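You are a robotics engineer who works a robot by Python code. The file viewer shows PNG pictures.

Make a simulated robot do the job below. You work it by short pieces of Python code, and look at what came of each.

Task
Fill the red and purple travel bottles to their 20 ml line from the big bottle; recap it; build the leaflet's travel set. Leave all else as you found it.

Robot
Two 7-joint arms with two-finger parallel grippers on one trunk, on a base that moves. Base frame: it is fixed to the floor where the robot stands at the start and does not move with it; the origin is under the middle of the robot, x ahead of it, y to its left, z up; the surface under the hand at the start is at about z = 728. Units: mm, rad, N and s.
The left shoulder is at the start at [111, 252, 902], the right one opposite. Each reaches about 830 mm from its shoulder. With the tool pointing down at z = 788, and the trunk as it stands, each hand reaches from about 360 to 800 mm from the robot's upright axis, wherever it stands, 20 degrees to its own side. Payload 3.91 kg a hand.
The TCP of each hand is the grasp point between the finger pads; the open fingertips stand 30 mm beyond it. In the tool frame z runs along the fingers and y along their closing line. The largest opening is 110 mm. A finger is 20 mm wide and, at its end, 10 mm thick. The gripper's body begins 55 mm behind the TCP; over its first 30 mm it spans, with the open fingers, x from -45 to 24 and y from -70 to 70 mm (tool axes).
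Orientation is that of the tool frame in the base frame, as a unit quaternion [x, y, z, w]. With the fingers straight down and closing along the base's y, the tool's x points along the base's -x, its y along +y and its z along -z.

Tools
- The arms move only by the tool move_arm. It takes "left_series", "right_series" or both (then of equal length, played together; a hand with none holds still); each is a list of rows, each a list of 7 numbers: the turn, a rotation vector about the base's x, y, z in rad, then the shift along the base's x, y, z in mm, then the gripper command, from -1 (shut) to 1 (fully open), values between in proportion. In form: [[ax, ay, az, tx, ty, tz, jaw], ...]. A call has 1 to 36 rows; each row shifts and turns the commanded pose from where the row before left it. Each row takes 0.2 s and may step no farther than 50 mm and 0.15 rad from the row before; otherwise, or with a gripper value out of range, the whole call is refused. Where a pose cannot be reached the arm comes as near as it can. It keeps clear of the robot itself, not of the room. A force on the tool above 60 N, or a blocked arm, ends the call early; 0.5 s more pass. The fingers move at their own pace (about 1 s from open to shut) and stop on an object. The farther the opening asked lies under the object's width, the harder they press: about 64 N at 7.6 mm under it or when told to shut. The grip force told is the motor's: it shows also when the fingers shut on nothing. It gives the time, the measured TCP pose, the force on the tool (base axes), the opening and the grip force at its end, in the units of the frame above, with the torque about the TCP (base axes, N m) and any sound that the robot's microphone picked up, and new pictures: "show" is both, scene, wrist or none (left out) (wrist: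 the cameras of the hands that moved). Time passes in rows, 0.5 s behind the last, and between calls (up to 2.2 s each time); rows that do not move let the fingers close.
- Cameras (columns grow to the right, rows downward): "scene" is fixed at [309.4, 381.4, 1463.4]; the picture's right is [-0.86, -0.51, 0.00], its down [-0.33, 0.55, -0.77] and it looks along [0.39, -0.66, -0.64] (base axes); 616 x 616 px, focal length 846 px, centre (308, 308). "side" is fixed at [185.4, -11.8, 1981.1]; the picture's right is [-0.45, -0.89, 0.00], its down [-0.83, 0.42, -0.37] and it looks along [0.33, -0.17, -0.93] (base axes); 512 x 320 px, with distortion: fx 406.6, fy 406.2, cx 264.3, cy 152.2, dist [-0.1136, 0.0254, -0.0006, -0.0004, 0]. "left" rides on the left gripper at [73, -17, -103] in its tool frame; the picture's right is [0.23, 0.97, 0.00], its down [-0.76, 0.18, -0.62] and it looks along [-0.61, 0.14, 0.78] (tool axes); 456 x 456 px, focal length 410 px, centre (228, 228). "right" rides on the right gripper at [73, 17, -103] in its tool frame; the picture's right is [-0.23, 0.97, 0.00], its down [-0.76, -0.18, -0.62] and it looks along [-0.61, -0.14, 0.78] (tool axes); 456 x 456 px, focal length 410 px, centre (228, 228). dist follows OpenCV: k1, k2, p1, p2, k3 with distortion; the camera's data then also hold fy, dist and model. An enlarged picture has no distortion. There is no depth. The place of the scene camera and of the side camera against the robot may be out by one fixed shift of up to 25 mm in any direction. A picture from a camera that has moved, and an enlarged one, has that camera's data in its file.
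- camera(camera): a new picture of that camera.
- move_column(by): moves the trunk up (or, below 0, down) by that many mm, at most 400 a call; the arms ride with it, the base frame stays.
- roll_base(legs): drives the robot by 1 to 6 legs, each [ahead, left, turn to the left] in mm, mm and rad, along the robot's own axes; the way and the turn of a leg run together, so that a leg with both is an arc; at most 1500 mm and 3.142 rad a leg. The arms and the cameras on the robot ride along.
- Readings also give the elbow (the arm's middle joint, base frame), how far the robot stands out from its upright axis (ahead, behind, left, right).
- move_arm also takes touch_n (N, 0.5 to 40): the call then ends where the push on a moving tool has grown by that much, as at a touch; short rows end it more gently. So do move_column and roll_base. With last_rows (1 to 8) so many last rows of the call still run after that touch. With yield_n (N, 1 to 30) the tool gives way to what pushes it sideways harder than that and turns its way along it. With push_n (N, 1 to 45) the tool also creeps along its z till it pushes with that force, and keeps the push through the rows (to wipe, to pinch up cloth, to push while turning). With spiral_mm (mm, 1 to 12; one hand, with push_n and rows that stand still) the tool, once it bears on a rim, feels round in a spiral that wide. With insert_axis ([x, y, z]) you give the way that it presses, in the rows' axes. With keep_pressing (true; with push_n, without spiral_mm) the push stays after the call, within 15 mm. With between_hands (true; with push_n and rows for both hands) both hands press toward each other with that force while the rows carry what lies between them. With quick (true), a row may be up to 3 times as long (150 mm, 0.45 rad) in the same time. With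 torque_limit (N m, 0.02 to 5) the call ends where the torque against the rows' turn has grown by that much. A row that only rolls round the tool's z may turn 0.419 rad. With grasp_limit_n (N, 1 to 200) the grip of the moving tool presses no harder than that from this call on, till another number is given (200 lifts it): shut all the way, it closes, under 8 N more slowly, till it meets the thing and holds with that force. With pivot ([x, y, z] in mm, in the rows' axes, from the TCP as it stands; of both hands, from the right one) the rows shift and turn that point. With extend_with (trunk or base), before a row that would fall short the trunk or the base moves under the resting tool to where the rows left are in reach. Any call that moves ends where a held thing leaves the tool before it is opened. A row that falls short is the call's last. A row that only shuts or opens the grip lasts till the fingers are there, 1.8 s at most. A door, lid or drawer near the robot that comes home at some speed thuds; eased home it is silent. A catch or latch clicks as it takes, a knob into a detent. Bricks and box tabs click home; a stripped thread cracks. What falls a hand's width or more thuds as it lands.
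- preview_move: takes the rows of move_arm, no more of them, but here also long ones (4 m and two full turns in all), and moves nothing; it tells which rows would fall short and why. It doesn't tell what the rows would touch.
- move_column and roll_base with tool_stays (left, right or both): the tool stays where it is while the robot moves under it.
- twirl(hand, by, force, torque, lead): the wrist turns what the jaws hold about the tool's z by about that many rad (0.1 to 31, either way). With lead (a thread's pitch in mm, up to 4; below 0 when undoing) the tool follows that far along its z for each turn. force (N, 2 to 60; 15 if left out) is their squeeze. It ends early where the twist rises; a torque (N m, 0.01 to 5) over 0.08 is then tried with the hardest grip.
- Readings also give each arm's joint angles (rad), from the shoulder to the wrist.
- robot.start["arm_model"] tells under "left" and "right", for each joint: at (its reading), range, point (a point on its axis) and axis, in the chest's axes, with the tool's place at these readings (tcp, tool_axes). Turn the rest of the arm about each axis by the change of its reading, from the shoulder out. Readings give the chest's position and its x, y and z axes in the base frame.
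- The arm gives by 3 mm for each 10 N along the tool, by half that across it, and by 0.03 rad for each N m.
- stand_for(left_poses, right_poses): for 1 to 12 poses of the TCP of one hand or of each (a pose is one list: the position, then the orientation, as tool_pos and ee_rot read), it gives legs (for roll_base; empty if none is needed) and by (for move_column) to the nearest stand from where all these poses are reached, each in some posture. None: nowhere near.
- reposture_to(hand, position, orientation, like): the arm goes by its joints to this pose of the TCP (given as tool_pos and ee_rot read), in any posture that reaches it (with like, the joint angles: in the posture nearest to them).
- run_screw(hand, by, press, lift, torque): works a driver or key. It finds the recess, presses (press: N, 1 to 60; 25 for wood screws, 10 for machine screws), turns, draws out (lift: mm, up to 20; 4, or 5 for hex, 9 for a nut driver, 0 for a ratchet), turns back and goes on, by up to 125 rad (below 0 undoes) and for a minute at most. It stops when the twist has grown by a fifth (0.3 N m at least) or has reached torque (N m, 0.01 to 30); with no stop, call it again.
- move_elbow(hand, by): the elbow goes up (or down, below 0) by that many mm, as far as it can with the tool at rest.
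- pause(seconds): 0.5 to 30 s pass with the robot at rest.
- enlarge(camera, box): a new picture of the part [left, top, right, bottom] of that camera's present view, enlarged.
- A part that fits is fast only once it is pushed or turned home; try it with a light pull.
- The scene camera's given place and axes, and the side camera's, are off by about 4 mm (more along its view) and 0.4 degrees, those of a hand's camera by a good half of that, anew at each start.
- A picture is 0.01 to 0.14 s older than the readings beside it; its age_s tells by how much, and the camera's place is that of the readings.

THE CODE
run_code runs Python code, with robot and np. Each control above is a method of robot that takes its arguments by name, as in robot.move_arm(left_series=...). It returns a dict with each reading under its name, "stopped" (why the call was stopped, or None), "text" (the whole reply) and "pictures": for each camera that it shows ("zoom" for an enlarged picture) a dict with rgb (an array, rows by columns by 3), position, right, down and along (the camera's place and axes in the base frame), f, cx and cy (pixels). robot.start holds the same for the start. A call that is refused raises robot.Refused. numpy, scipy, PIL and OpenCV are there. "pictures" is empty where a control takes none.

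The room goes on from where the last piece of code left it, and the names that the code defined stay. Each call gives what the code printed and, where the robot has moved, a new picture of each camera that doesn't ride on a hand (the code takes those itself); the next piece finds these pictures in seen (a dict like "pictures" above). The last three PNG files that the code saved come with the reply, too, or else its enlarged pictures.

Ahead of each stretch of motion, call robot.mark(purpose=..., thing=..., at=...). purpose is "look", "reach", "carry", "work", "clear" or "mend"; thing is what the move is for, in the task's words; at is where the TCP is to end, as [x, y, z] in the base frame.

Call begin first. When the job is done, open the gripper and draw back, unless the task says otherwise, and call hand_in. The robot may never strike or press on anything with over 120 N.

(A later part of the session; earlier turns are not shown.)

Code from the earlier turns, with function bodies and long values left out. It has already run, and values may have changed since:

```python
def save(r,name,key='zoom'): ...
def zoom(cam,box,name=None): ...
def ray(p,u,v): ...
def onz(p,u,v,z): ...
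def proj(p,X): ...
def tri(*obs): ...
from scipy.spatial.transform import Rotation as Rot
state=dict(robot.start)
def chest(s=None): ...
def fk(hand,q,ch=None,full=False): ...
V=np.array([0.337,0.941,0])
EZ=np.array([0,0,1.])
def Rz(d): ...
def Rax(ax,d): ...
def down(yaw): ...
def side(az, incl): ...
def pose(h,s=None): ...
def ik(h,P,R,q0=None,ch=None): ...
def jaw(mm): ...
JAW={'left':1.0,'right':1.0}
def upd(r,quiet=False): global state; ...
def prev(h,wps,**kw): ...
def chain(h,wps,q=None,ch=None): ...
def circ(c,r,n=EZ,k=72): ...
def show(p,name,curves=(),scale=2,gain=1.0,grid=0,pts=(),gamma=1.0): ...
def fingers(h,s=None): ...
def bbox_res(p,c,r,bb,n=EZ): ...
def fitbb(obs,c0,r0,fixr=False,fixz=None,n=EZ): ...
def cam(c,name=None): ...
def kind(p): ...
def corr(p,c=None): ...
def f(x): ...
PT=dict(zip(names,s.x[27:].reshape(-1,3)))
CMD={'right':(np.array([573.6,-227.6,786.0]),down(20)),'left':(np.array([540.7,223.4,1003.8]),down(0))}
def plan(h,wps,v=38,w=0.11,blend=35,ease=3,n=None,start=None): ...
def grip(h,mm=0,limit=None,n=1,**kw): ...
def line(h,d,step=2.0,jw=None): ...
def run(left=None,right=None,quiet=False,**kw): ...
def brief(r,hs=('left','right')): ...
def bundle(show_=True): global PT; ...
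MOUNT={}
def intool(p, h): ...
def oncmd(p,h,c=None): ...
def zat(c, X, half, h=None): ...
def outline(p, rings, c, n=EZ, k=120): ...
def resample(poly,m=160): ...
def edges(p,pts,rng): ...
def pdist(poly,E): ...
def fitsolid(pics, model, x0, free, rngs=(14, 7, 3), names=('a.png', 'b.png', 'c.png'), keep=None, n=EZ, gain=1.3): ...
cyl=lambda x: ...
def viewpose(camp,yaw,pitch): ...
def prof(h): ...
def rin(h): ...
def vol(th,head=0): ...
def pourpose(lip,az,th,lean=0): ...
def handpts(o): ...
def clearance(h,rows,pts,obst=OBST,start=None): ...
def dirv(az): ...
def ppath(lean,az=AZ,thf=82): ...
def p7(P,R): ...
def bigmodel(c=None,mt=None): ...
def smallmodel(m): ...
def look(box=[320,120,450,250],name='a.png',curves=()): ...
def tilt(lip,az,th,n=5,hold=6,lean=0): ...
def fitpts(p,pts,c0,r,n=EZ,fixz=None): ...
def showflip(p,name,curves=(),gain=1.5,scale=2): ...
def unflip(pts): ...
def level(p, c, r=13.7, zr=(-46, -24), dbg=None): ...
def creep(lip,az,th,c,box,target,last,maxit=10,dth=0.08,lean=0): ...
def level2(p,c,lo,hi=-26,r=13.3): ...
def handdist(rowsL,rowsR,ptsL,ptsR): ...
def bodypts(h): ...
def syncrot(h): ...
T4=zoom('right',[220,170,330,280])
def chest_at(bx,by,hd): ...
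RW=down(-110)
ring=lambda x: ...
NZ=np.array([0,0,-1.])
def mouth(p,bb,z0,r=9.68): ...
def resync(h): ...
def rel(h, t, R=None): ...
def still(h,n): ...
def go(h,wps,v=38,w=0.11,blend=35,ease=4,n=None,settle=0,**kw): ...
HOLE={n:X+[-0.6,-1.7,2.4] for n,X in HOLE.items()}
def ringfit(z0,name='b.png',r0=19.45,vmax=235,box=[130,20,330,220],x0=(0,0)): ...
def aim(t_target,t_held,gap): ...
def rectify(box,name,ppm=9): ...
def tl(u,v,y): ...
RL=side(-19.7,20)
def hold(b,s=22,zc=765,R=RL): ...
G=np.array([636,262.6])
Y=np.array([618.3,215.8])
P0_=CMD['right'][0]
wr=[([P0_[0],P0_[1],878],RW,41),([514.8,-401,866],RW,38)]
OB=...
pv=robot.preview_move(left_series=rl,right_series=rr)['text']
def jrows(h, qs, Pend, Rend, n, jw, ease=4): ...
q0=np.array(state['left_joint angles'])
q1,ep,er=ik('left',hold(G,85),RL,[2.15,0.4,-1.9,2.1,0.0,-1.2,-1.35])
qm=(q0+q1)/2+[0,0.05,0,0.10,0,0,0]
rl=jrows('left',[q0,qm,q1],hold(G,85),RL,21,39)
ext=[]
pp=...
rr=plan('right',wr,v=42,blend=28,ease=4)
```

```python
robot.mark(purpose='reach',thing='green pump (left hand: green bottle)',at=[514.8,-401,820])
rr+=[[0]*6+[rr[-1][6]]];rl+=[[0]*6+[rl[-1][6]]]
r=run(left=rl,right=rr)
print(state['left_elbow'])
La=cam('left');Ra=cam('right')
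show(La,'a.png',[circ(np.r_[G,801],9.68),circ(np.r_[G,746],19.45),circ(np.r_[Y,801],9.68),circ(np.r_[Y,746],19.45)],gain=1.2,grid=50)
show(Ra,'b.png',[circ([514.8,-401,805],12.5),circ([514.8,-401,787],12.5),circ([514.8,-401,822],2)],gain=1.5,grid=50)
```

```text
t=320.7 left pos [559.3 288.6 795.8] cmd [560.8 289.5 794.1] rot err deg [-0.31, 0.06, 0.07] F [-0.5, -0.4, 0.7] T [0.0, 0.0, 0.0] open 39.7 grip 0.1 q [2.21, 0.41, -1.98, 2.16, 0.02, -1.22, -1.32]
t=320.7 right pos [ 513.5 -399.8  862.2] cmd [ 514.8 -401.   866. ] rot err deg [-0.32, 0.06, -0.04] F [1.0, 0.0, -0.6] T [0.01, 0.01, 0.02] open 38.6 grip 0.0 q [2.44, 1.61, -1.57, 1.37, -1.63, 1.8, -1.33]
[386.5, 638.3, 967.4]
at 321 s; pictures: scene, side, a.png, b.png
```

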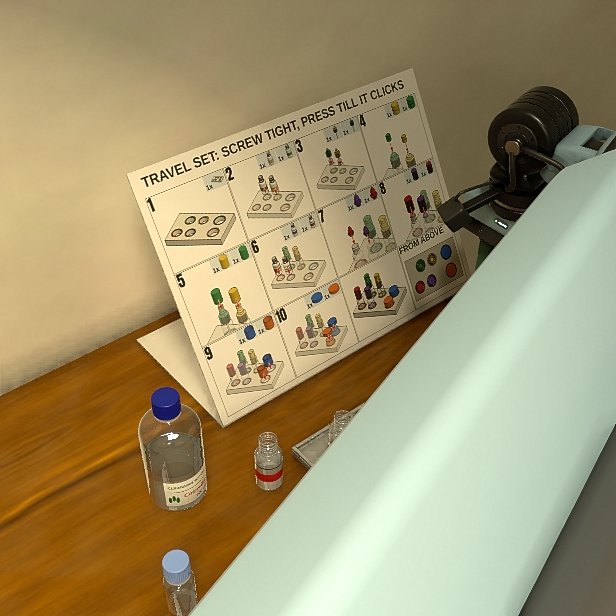

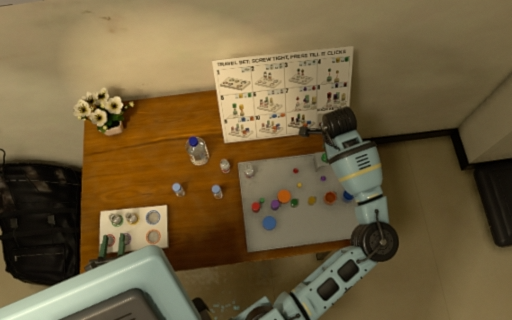

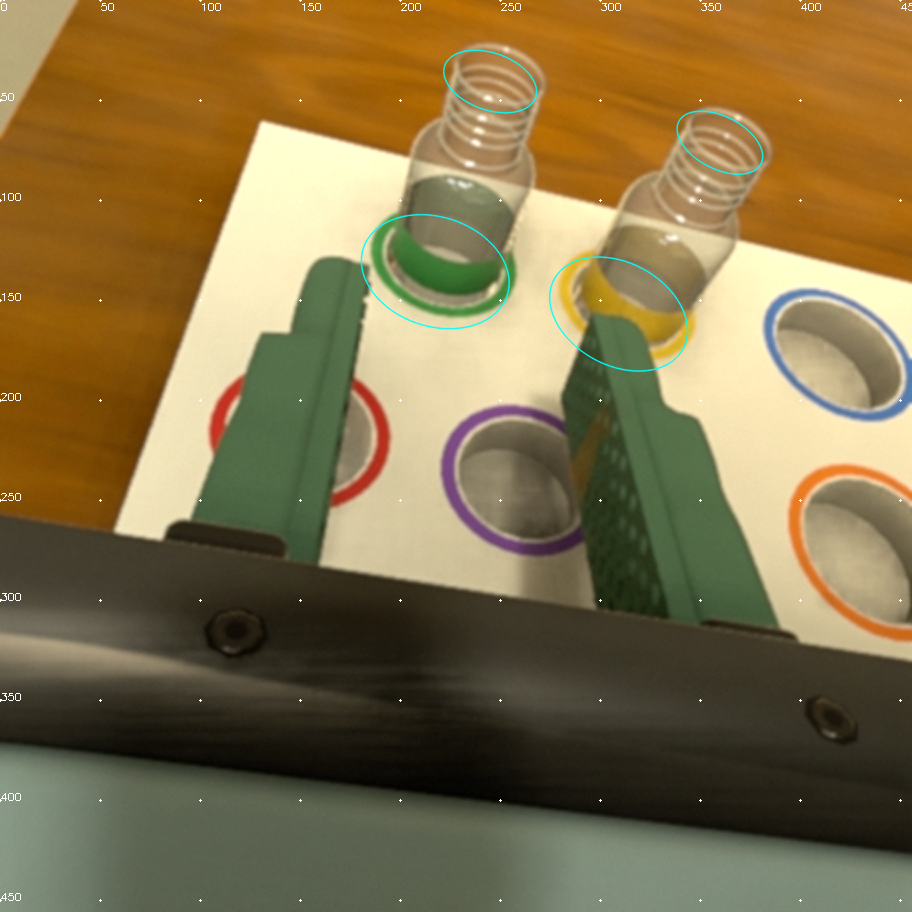

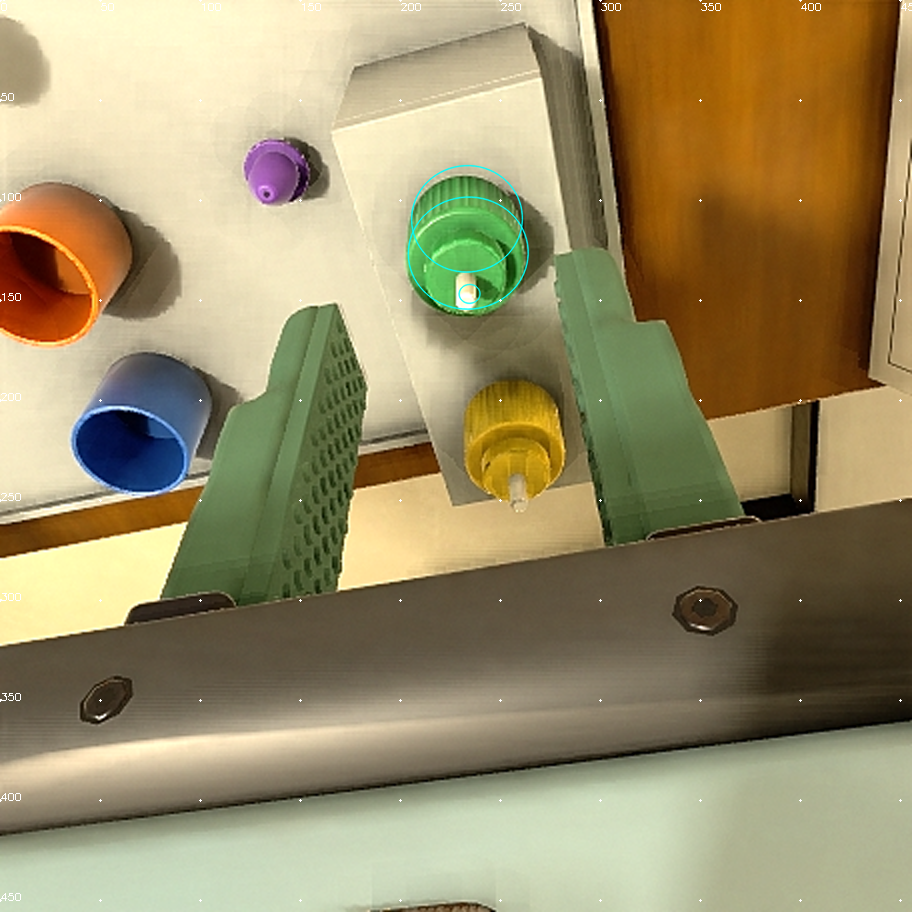

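```python
Za=zoom('right',[180,70,280,170]);Zl=zoom('left',[160,10,320,170])
t,M=MOUNT['right'];print('right TCP from picture',Za['position']-pose('right')[1]@t)
t,M=MOUNT['left'];print('left TCP from picture',Zl['position']-pose('left')[1]@t)
show(Za,'a.png',gain=1.4,grid=25);show(Zl,'b.png',gain=1.1,grid=25);show(T4,'c.png',gain=2,grid=25)
```

```text
right TCP from picture [ 511.1 -401.   861.4]
left TCP from picture [560.3 289.6 796.3]
at 321 s; pictures: a.png, b.png, c.png
```

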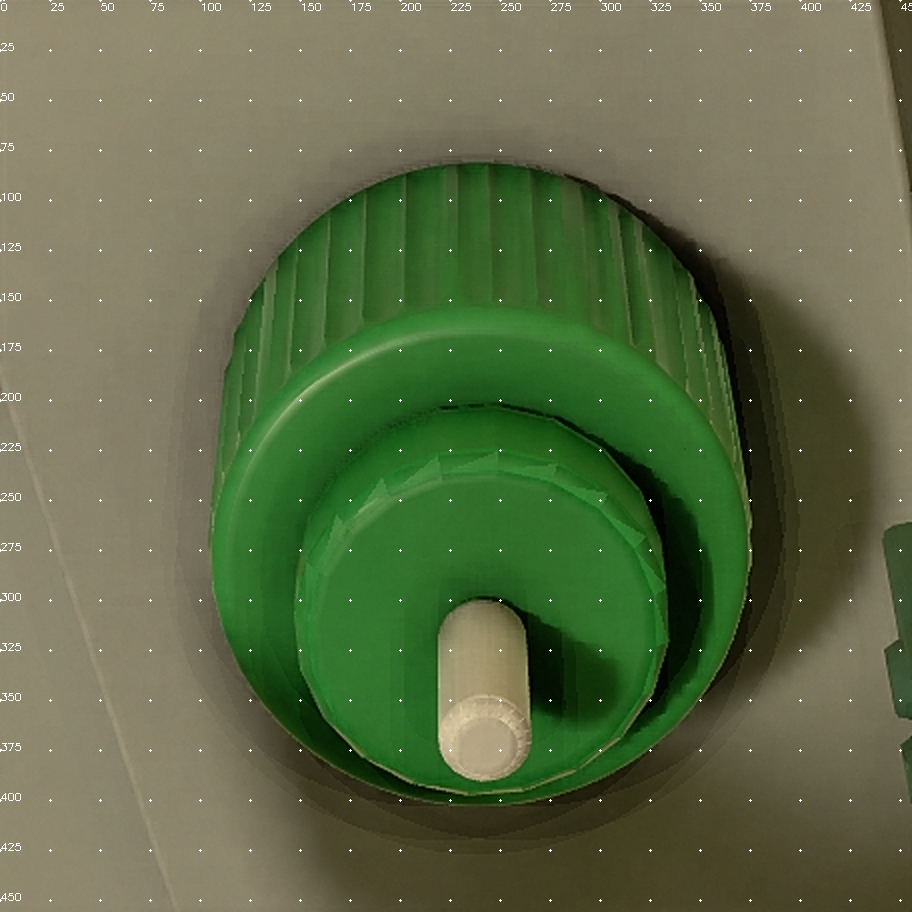

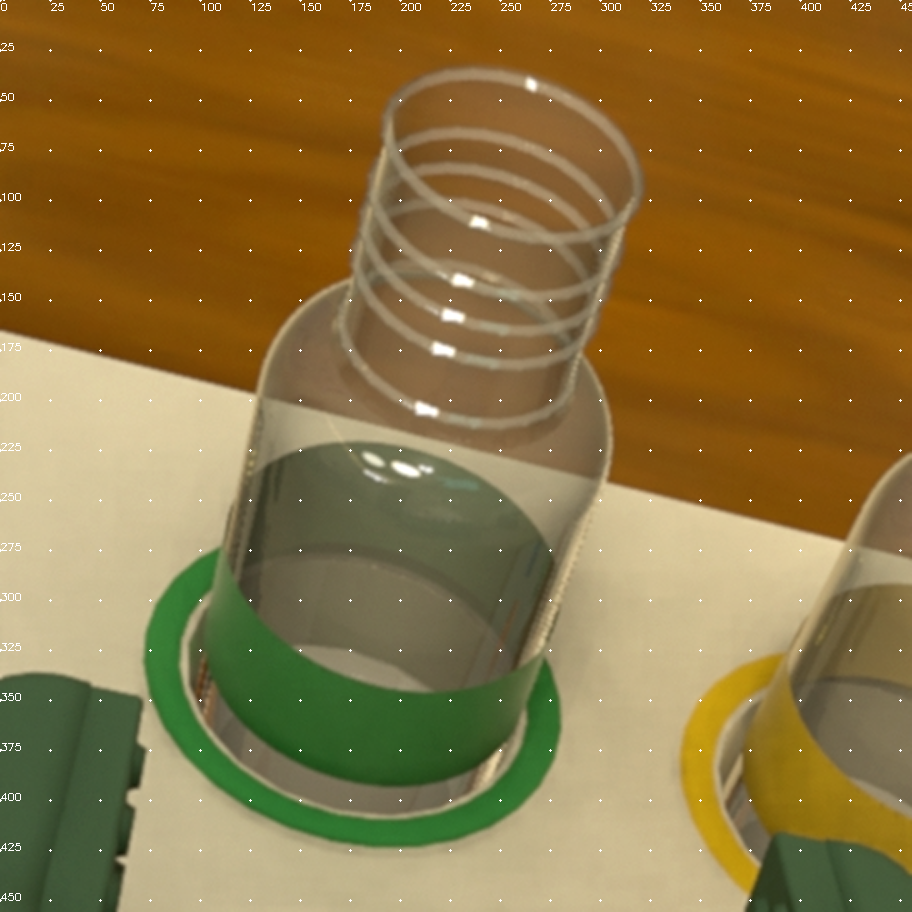

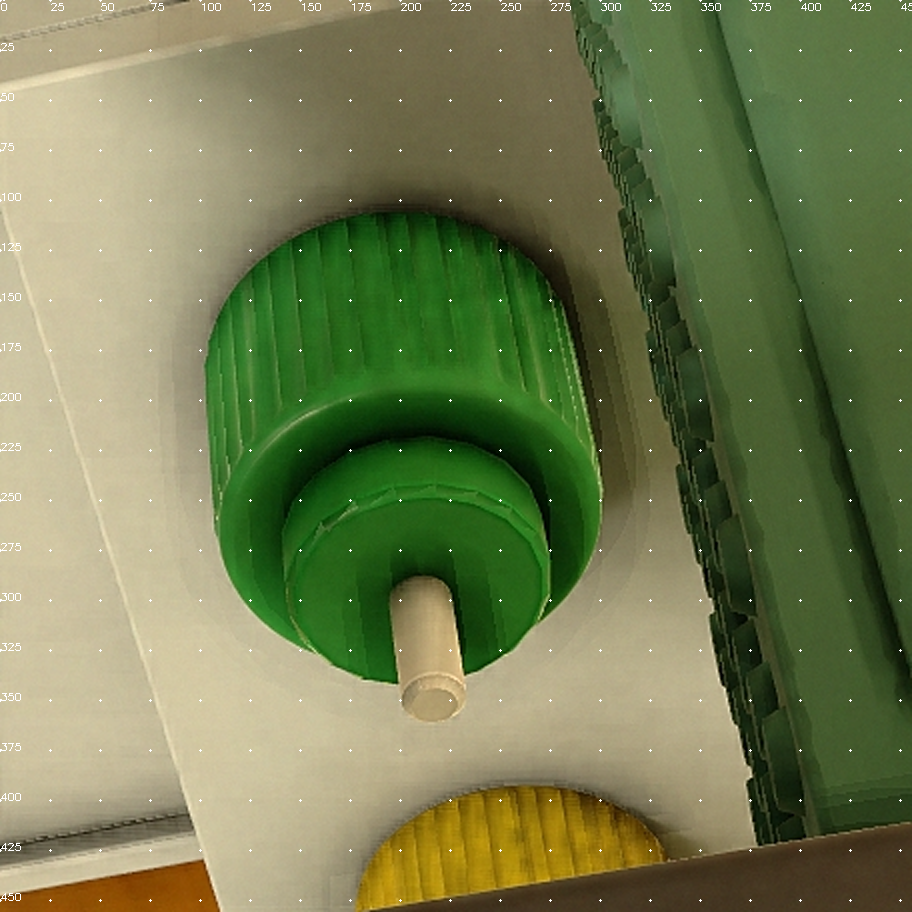

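```python
print(tri((Za,243,372),(T4,216,353)),T4['position'],Za['position'])
cylr=lambda x:[([(0,x[3]-1.2),(-.4,x[3]-.35),(-1.2,x[3]),(-x[4],x[3])],x[:3])]
x=fitsolid([Za,T4],cylr,[513,-402,805,12.5,18],[0,1,2,3,4],rngs=(25,14,7,3),keep=lambda i,j,E:(E[:,1]<310) if i else E[:,1]<999)
Zt=intool(Za,'right')
for rr_ in(12.3,12.5,12.7):
    xt=fitsolid([Zt],cylr,[-2,0,57,rr_,x[4]],[0,1,2,4],rngs=(25,14,7,3),n=NZ,names=['c.png'])
    o,d=ray(Zt,243,372);print('stem top at x=',xt[0],o+d*(xt[0]-o[0])/d[0])
print(fitbb([(Zl,[191,321.5,33,122])],np.r_[G,801],9.68,fixr=True),fitbb([(Zl,[72,280,None,423.5])],np.r_[G,746],19.45,fixr=True))
# the finger's tips in the left picture against the model
o=state['left_opening'];Lt=intool(La,'left')
print([np.round(proj(Lt,np.array([10,s*o/2,30.])),1) for s in(-1,1)],[np.round(proj(Lt,np.array([10,s*o/2,-20.])),1) for s in(-1,1)])
```

```text
(array([ 513.2, -402.6,  821.6]), [0.1, 0.1]) [ 571.7 -271.6  974.5] [ 552.7 -337.1  964.7]
fit [513.21, -402.65, 805.21, 12.52, 18.73] inliers 0.71
fit [1.06, 2.19, 52.62, 12.3, 16.22] inliers 0.71
stem top at x= 1.059983087046822 [ 1.1  2.3 35.5]
fit [-0.16, 1.94, 54.83, 12.5, 16.93] inliers 0.78
stem top at x= -0.15765012794965988 [-0.2  2.  37.9]
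fit [-1.3, 1.7, 57.63, 12.7, 16.83] inliers 0.72
stem top at x= -1.30012974656916 [-1.3  1.8 40.1]
([637.51, 260.21, 801.6, 9.68], [-0.05, 0.05, 0.08, -0.07, -0.0]) ([639.27, 259.54, 746.17, 19.45], [0.0, 0.0, -0.0, 0.0])
[array([179. , 125.8]), array([288.3, 149.5])] [array([160.1, 211.1]), array([309.8, 238.9])]
at 321 s; pictures: a.png, b.png, c.png
```

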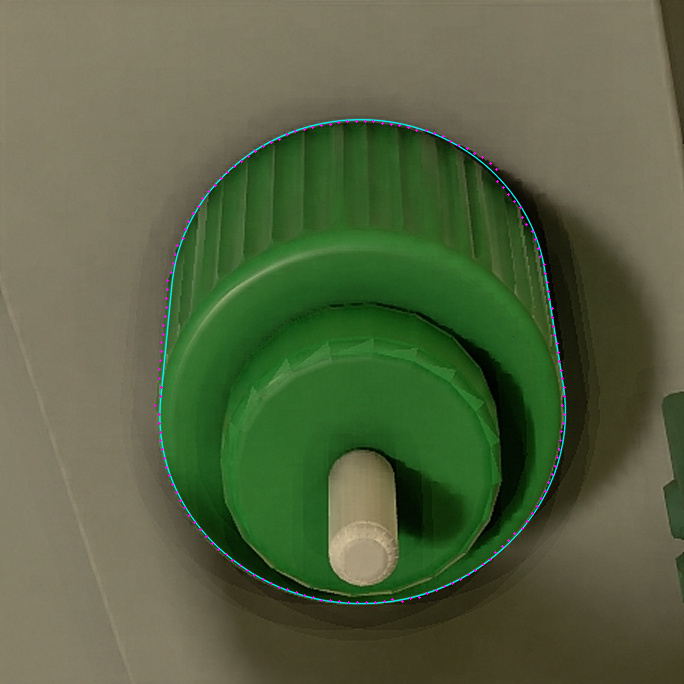

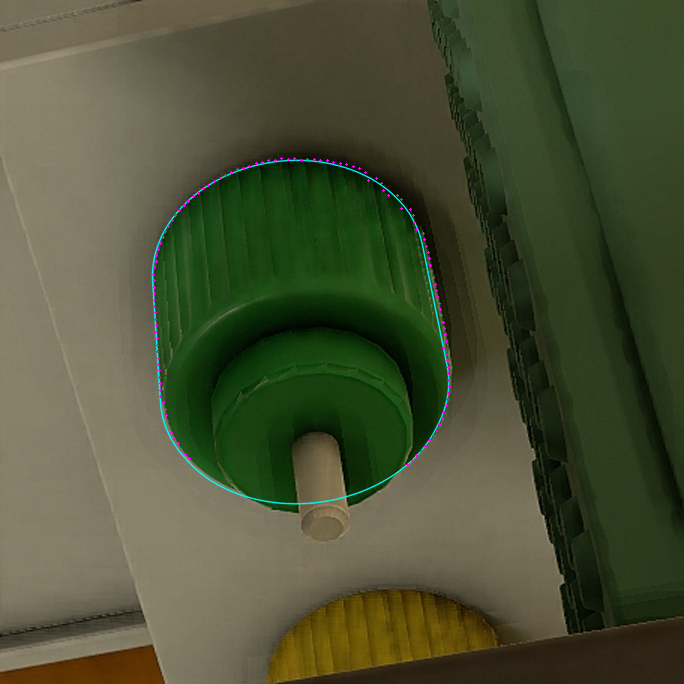

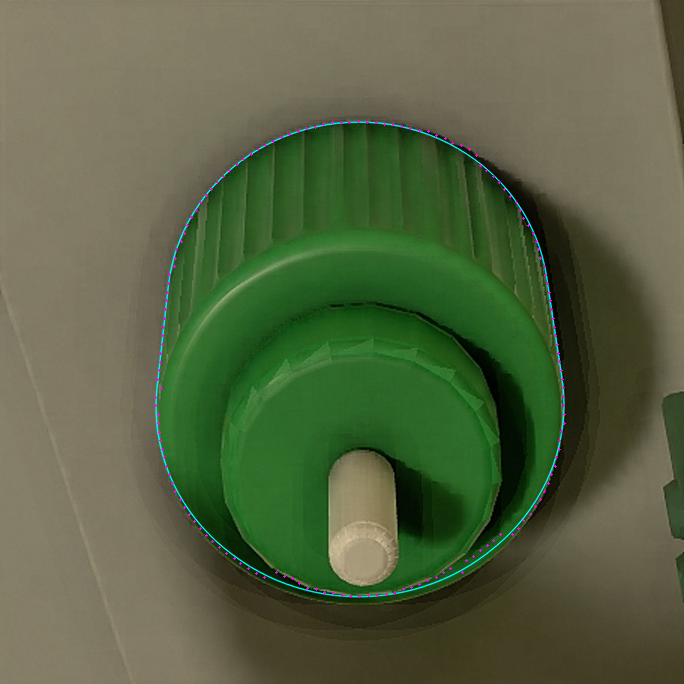

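```python
tg=aim((-0.5,1.9,55.5),(-0.3,-0.6,18),0);print(tg)
gl=hold(G,22,764.5)+0.8*V
rl=plan('left',[(hold(G,55,764.5)+0.8*V,RL,39),(gl,RL,39)],n=8,ease=3)
rr=plan('right',[(tg+[0,0,22],RW,38),(tg,RW,38)],n=8,ease=3,blend=10)
r=run(left=rl+still('left',0),right=rr)
La=cam('left');Za=zoom('right',[150,100,330,280])
show(La,'a.png',gain=1.2,grid=50)
xt=fitsolid([intool(Za,'right')],cylr,[-0.3,-0.6,18,12.52,17.5],[0,1,2],rngs=(20,10,5,3),n=NZ,names=['b.png'],keep=lambda i,j,E:E[:,1]<270)
```

```text
[ 517.  -402.3  828.5]
t=322.7 left pos [617.1 270.1 772.6] cmd [616.8 270.3 772. ] rot err deg [-0.25, 0.05, -0.02] F [0.1, 0.7, 0.2] T [0.0, -0.02, -0.03] open 39.7 grip 0.0 q [2.16, 0.32, -1.96, 1.91, 0.02, -1.07, -1.33]
t=322.7 right pos [ 516.8 -403.3  826.9] cmd [ 517.  -402.3  828.5] rot err deg [-0.25, -0.04, -0.04] F [-0.8, -0.1, -0.6] T [0.0, -0.01, 0.04] open 38.6 grip 0.0 q [2.38, 1.62, -1.61, 1.37, -1.61, 1.69, -1.33]
fit [0.47, -1.61, 19.72, 12.52, 17.5] inliers 0.89
at 323 s; pictures: scene, side, a.png, b.png
```

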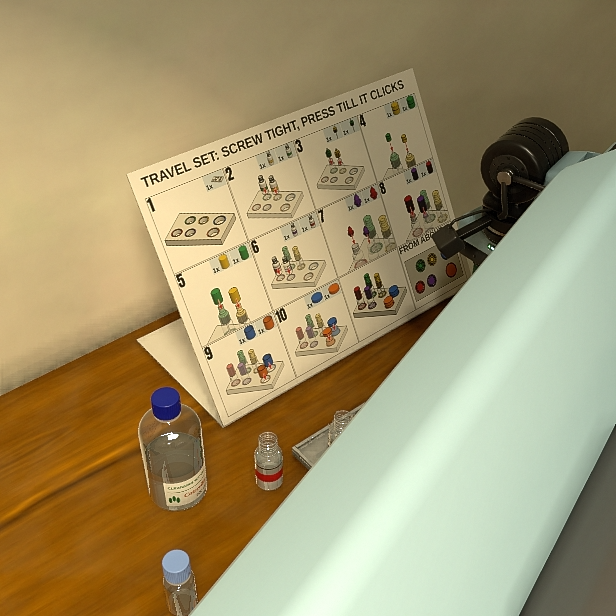

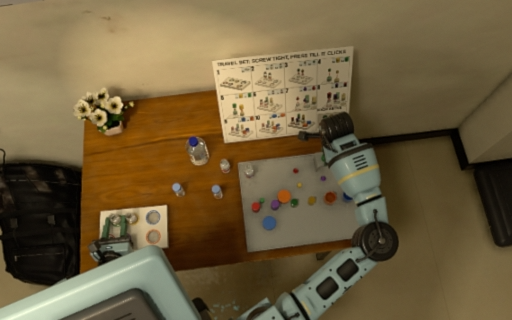

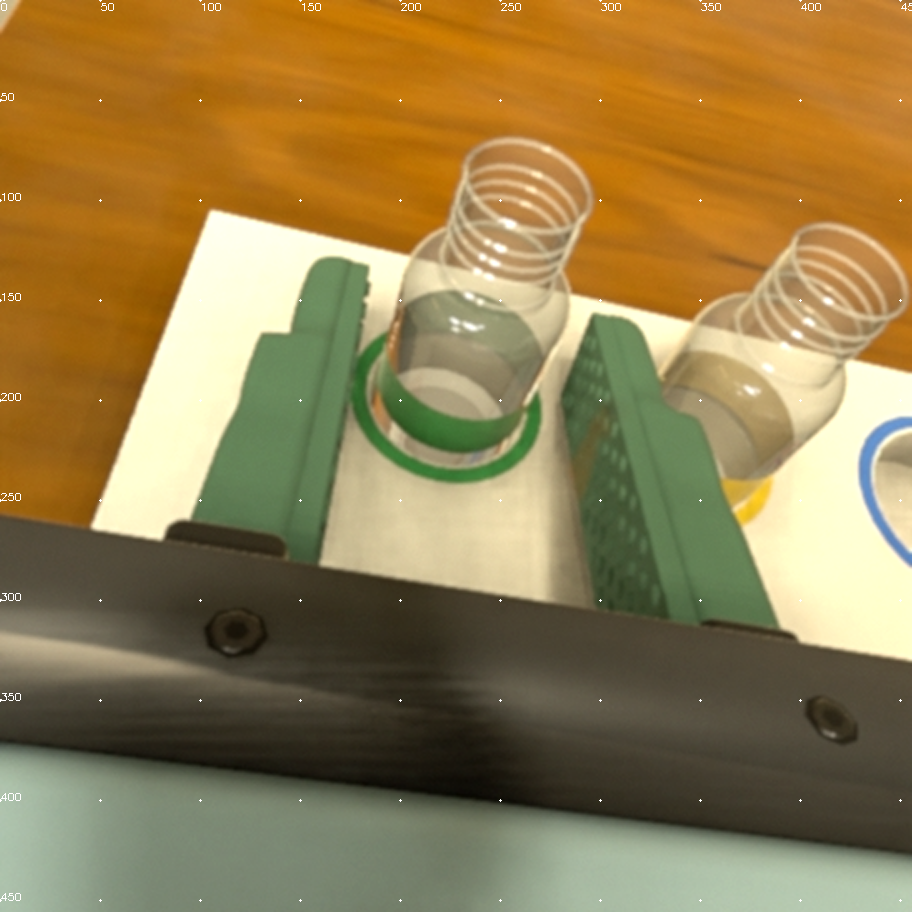

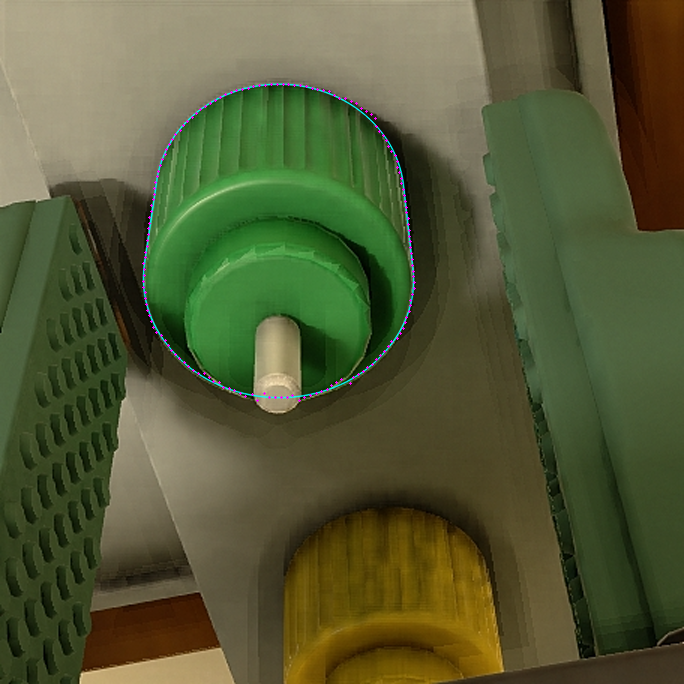

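```python
Zl=zoom('left',[160,60,350,250]);Lt=intool(Zl,'left');nL=pose('left')[1].T@EZ
show(Zl,'a.png',gain=1.1,grid=25)
m=fitsolid([Lt],ring,[34,2,10,9.68],[0,1,2],rngs=(12,6,3),n=nL,names=['b.png']) if 0 else None
Lt0=intool(La,'left')
print(fitbb([(Lt0,[230.5,296.5,68.5,118])],[34,2,10],9.68,fixr=True,n=nL),fitbb([(Lt0,[175.5,270.5,None,241.5])],[-17,2,28],19.45,fixr=True,n=nL))
print('expected', pose('left')[1].T@(np.r_[G,801]-CMD['left'][0]),pose('left')[1].T@(np.r_[G,746]-CMD['left'][0]))
```

```text
([34.53, 2.21, 10.67, 9.68], [-0.05, 0.06, 0.08, -0.07, -0.0]) ([-18.23, 2.56, 32.97, 19.45], [0.0, -0.0, -0.0, 0.0])
expected [34.3  0.9  9.5] [-17.4   0.7  28.3]
at 323 s; pictures: a.png
```

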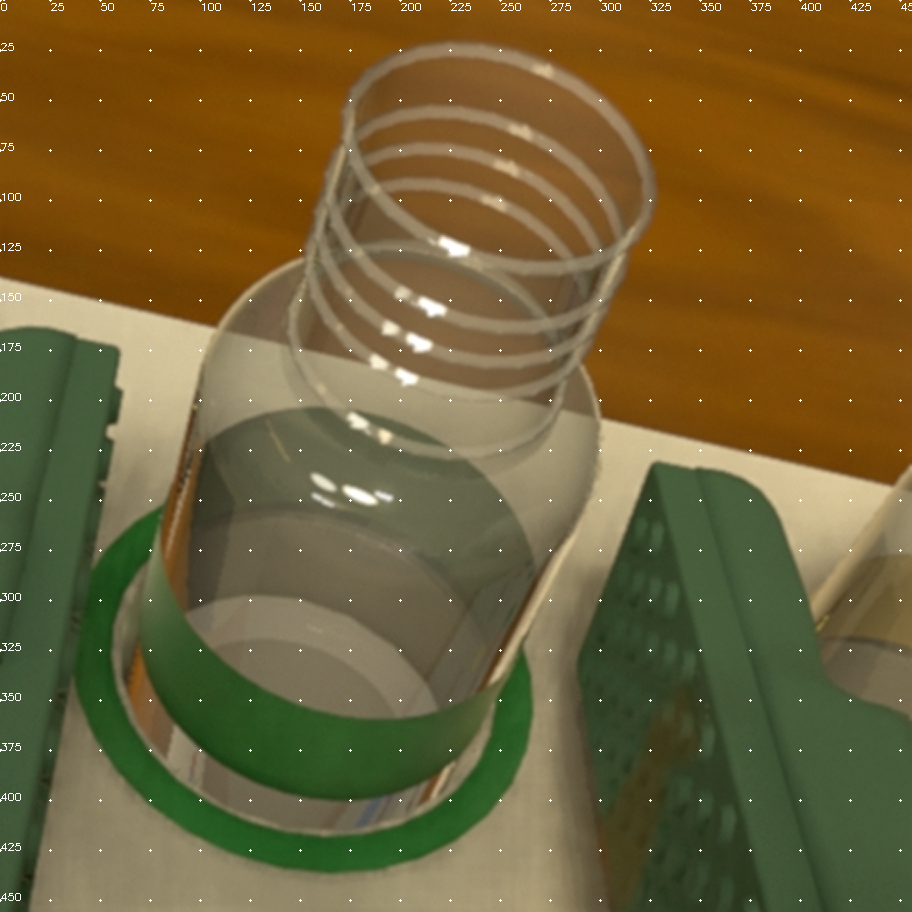

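```python
tg=aim(xt[:3],(-0.3,-0.6,18),0);d=tg-CMD['right'][0];print(d)
r=run(left=[[0]*6+[jaw(35)],[0]*6+[-1]],right=[[0,0,0]+[float(v) for v in d]+[jaw(33)],[0]*6+[-1]],grasp_limit_n=55)
Za=zoom('right',[150,100,330,280]);La=cam('left');show(La,'a.png',gain=1.2,grid=50)
xt=fitsolid([intool(Za,'right')],cylr,[-0.3,-0.6,18,12.52,17.5],[0,1,2],rngs=(10,5,3),n=NZ,names=['b.png'],keep=lambda i,j,E:E[:,1]<150)
```

```text
[-0.7  1.1 -1.7]
t=323.7 left pos [616.  270.2 771.8] cmd [616.8 270.3 772. ] rot err deg [-0.25, 0.05, -0.02] F [-0.8, -0.3, 0.5] T [-0.01, 0.03, 0.01] open 27.4 grip 50.5 q [2.16, 0.32, -1.96, 1.91, 0.02, -1.07, -1.33]
t=323.7 right pos [ 515.4 -400.4  825.4] cmd [ 516.4 -401.2  826.8] rot err deg [-0.32, 0.06, -0.11] F [0.5, 0.5, 1.1] T [0.01, -0.02, 0.01] open 23.5 grip 49.7 q [2.37, 1.62, -1.61, 1.38, -1.6, 1.68, -1.32]
fit [-3.74, -1.03, 25.01, 12.52, 17.5] inliers 0.76
at 324 s; pictures: scene, side, a.png, b.png
```

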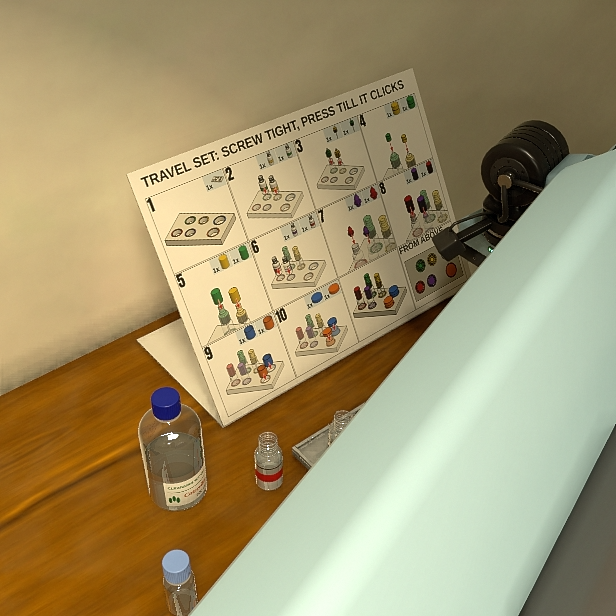

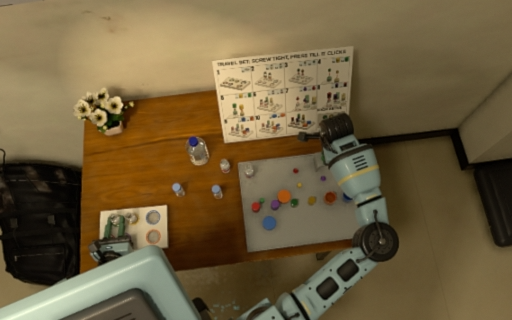

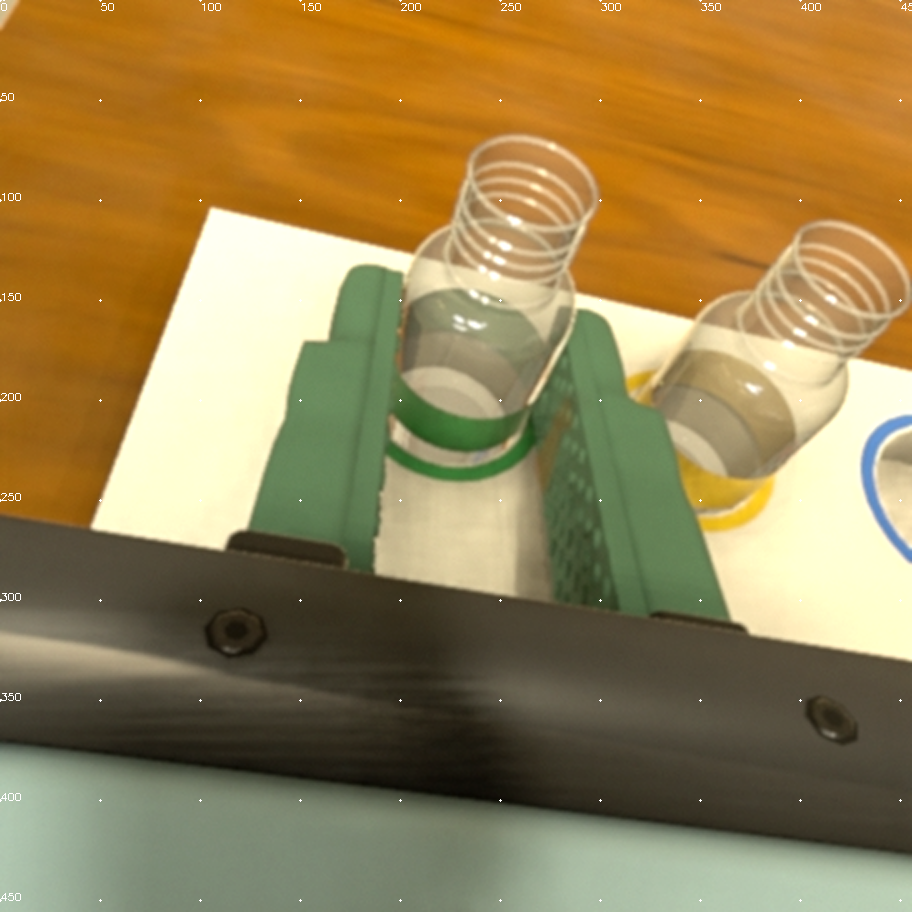

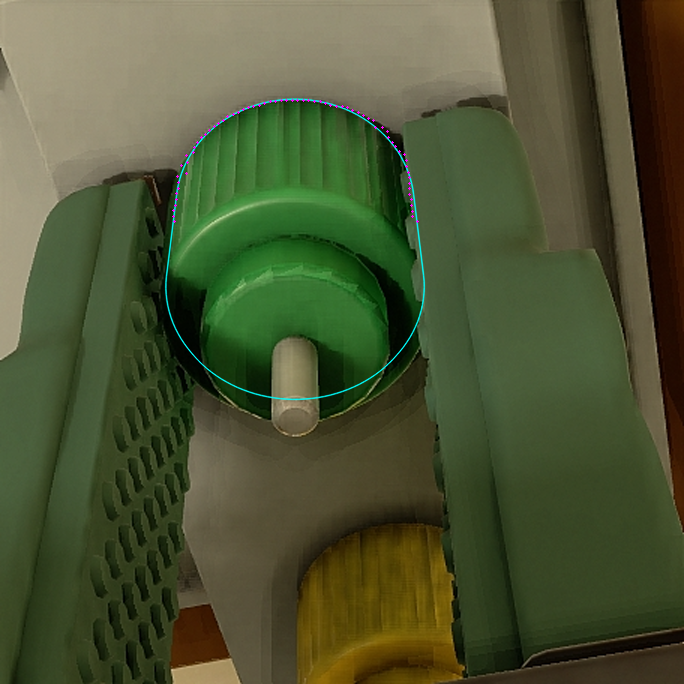

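```python
P0_=CMD['right'][0]
tgt=np.r_[G+[0.2,-0.3],906]
wr=[([P0_[0],P0_[1],910],RW,None),([540,-250,915],RW,None),(tgt+[0,0,4],RW,None),(tgt,RW,None)]
wr=[([P0_[0],P0_[1],914],RW,None),(tgt,RW,None)]
up=line('right',[0,0,4],4)+line('right',[0,0,10],10)
rr=up+plan('right',wr,v=40,blend=20,ease=3,start=(P0_+[0,0,14],RW))
rr=plan('right',wr,v=38,blend=18,ease=5);rr+=[[0]*6+[-1]]*2
print(len(rr),np.round(P0_+np.cumsum(np.array(rr)[:8,3:6],0),1).tolist())
pv=robot.preview_move(right_series=rr)['text'];print(pv)
print(handdist([[0]*7]*len(rr),rr,np.vstack([handpts(28),bodypts('left')]),np.vstack([handpts(25),bodypts('right')])))
if pv.startswith('every'):
    robot.mark(purpose='carry',thing='green pump',at=[float(v) for v in np.r_[G,826]])
    r=run(right=rr)
    La=cam('left');Ra=cam('right');show(La,'a.png',gain=1.2,grid=50);show(Ra,'b.png',gain=1.2,grid=50)
```

```text
28 [[516.4, -401.2, 830.4], [516.4, -401.2, 841.3], [516.4, -401.2, 859.4], [516.4, -401.2, 884.8], [517.5, -394.9, 911.0], [523.4, -362.1, 913.5], [529.9, -326.4, 913.1], [536.3, -290.8, 912.7]]
every row is in reach
[533, 535, 540, 547, 549, 520, 487, 454, 422, 391, 361, 332, 304, 279, 252, 218, 185, 154, 125, 101, 86, 68, 52, 46, 45, 44, 44, 44]
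  ! right_mean force: [0.01, 0.05, 0.04]
t=329.5 right pos [634.  262.6 904.8] cmd [636.2 262.3 906. ] rot err deg [-0.38, 0.15, -0.11] F [0.5, 0.5, 0.0] T [0.0, 0.0, -0.01] open 23.4 grip 49.9 q [2.41, 0.2, -1.54, 1.2, -1.41, 1.71, -0.07]
at 330 s; pictures: scene, side, a.png, b.png
```

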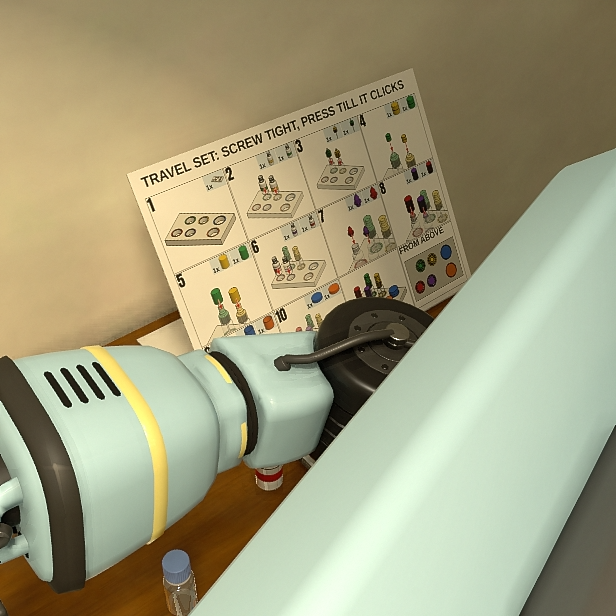

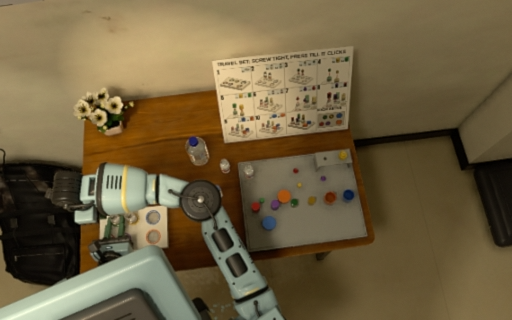

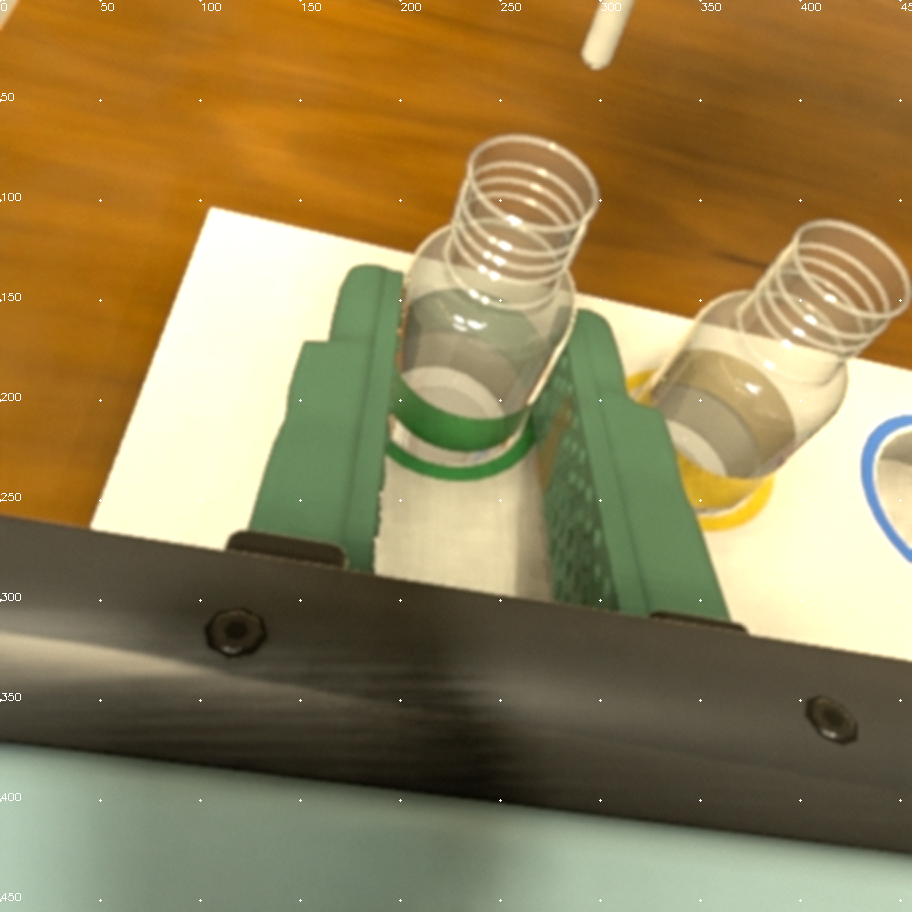

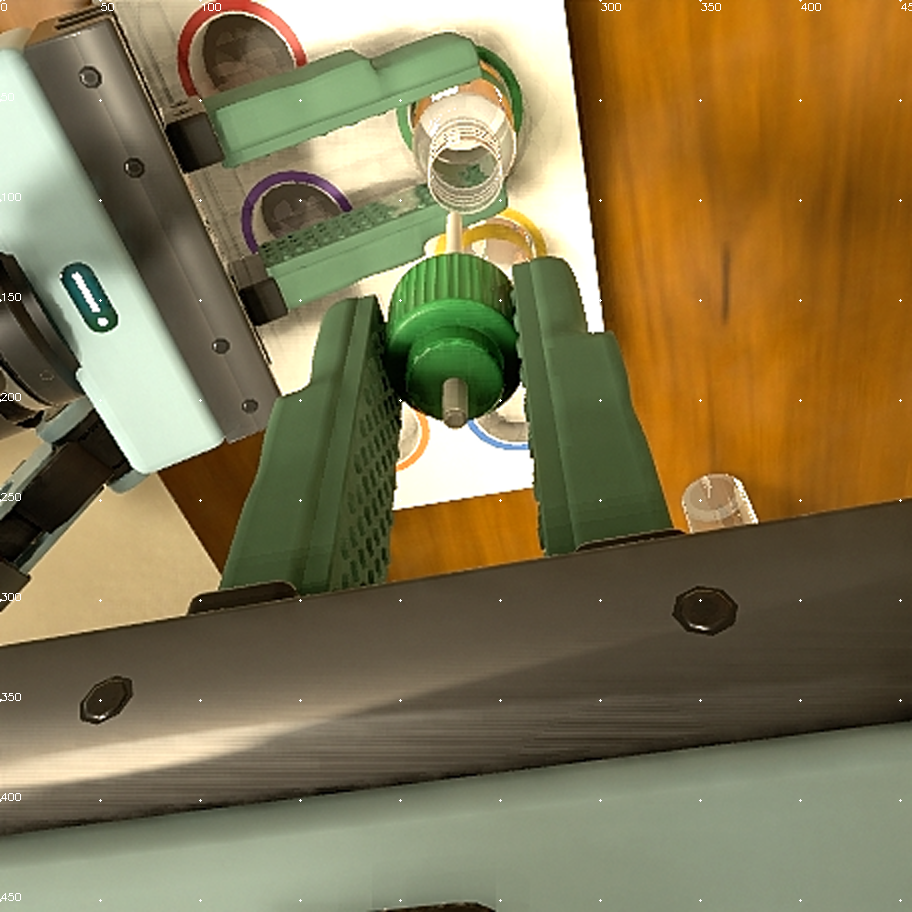

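```python
Za=zoom('right',[187,50,277,140]);Zb=zoom('right',[175,115,285,225]);Zl=zoom('left',[215,0,345,130])
show(Za,'a.png',gain=1.0,grid=25);show(Zb,'b.png',gain=1.5,grid=25);show(Zl,'c.png',gain=1.1,grid=25)
```

```text
at 330 s; pictures: a.png, b.png, c.png
```

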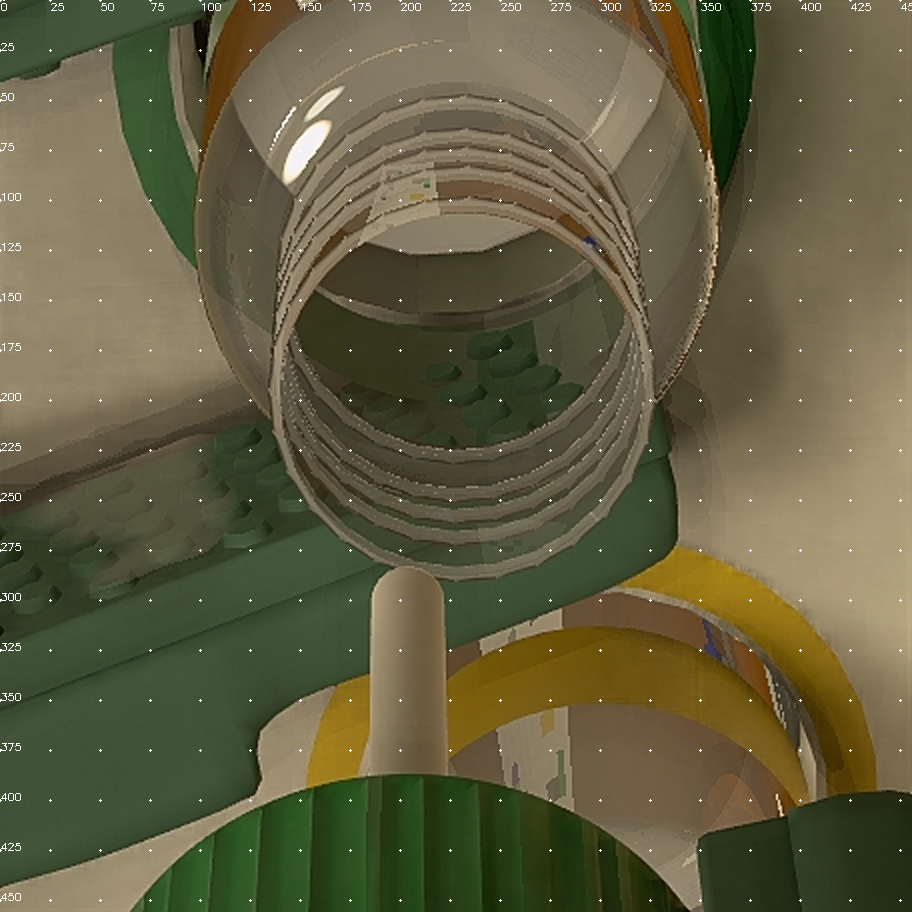

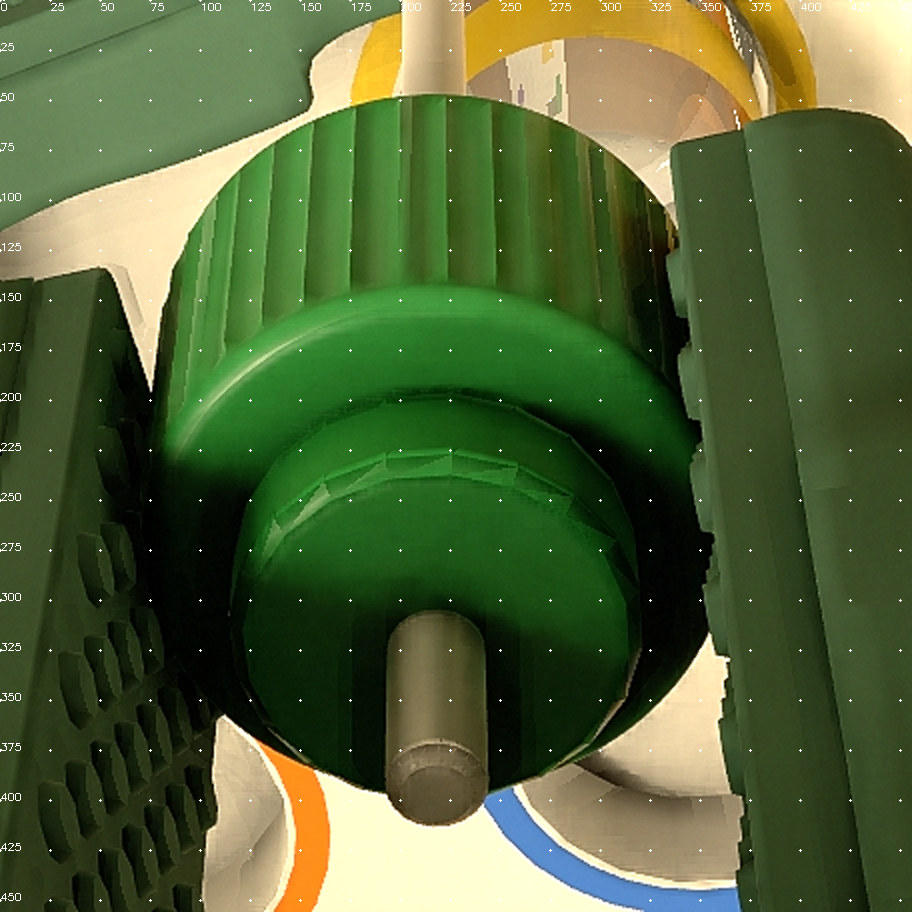

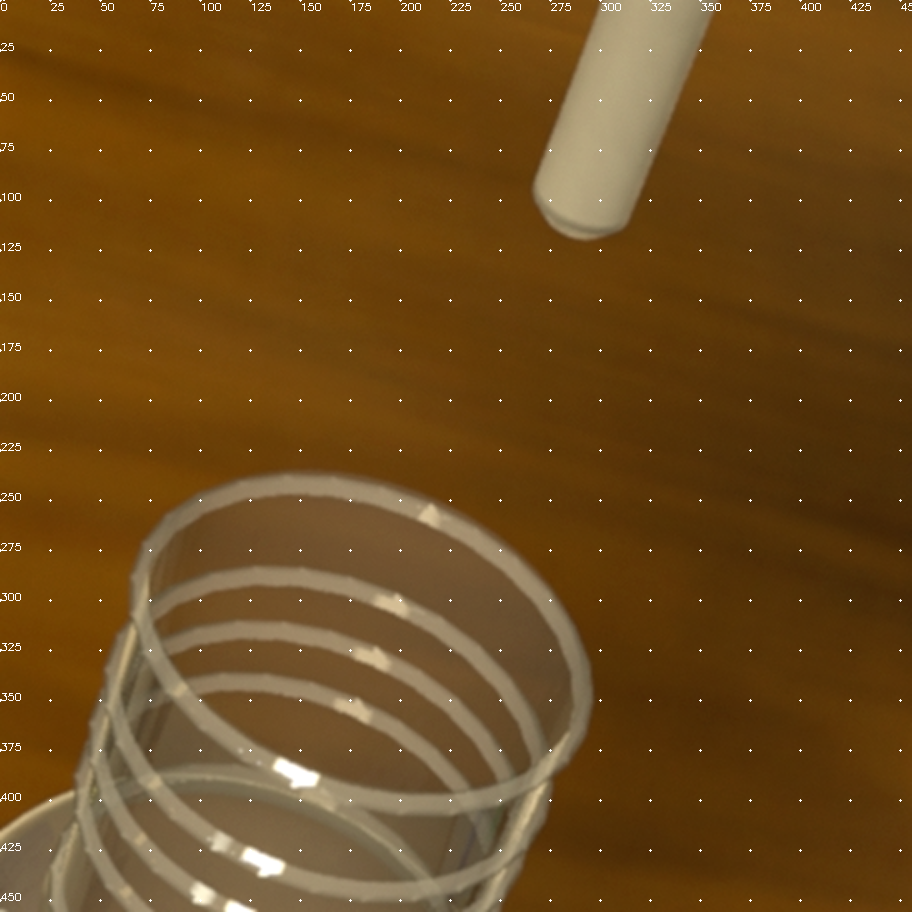

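```python
def inright(p):
    P,R=CMD['right'][0],pose('right')[1]
    return {**p,'position':R.T@(np.array(p['position'])-P),'right':R.T@p['right'],'down':R.T@p['down'],'along':R.T@p['along']}
m=mouth(Za,[135,326.5,98,290.5],103)
Lr=inright(oncmd(Zl,'left',(CMD['left'][0],pose('left')[1])))
ml=np.array(fitbb([(Lr,[65,296.5,235,407])],m,9.68,fixr=True,n=NZ)[0][:3]);print(ml)
Lr2={**Lr,'position':Lr['position']+m-ml}
print('tube tip',tri((intool(Za,'right'),204,301),(Lr2,291,103)))
Zt=intool(Zb,'right')
xt=fitsolid([Zt],cylr,[-0.5,-0.3,17.8,12.52,17.5],[0,1,2],rngs=(10,5,3),n=NZ,names=['b.png'],keep=lambda i,j,E:(E[:,1]<130)|((E[:,1]>330)&(E[:,0]>300)&(E[:,0]<350))|((E[:,0]<110)&(E[:,1]<200)))
o,d=ray(Zt,218,393);print('stem top',o+d*(xt[2]-16.6-o[2])/d[2])
```

```text
mouth in tool ([0.24, 2.42, 103.73, 9.68], [-0.06, 0.06, 0.06, -0.06, -0.0])
[ -1.1   1.6 104.9]
tube tip (array([-1.1, -0.6, 82.5]), [0.1, 0.1])
fit [-0.05, -0.19, 16.42, 12.52, 17.5] inliers 0.93
stem top [ 0.4 -0.1 -0.2]
at 330 s; pictures: b.png
```

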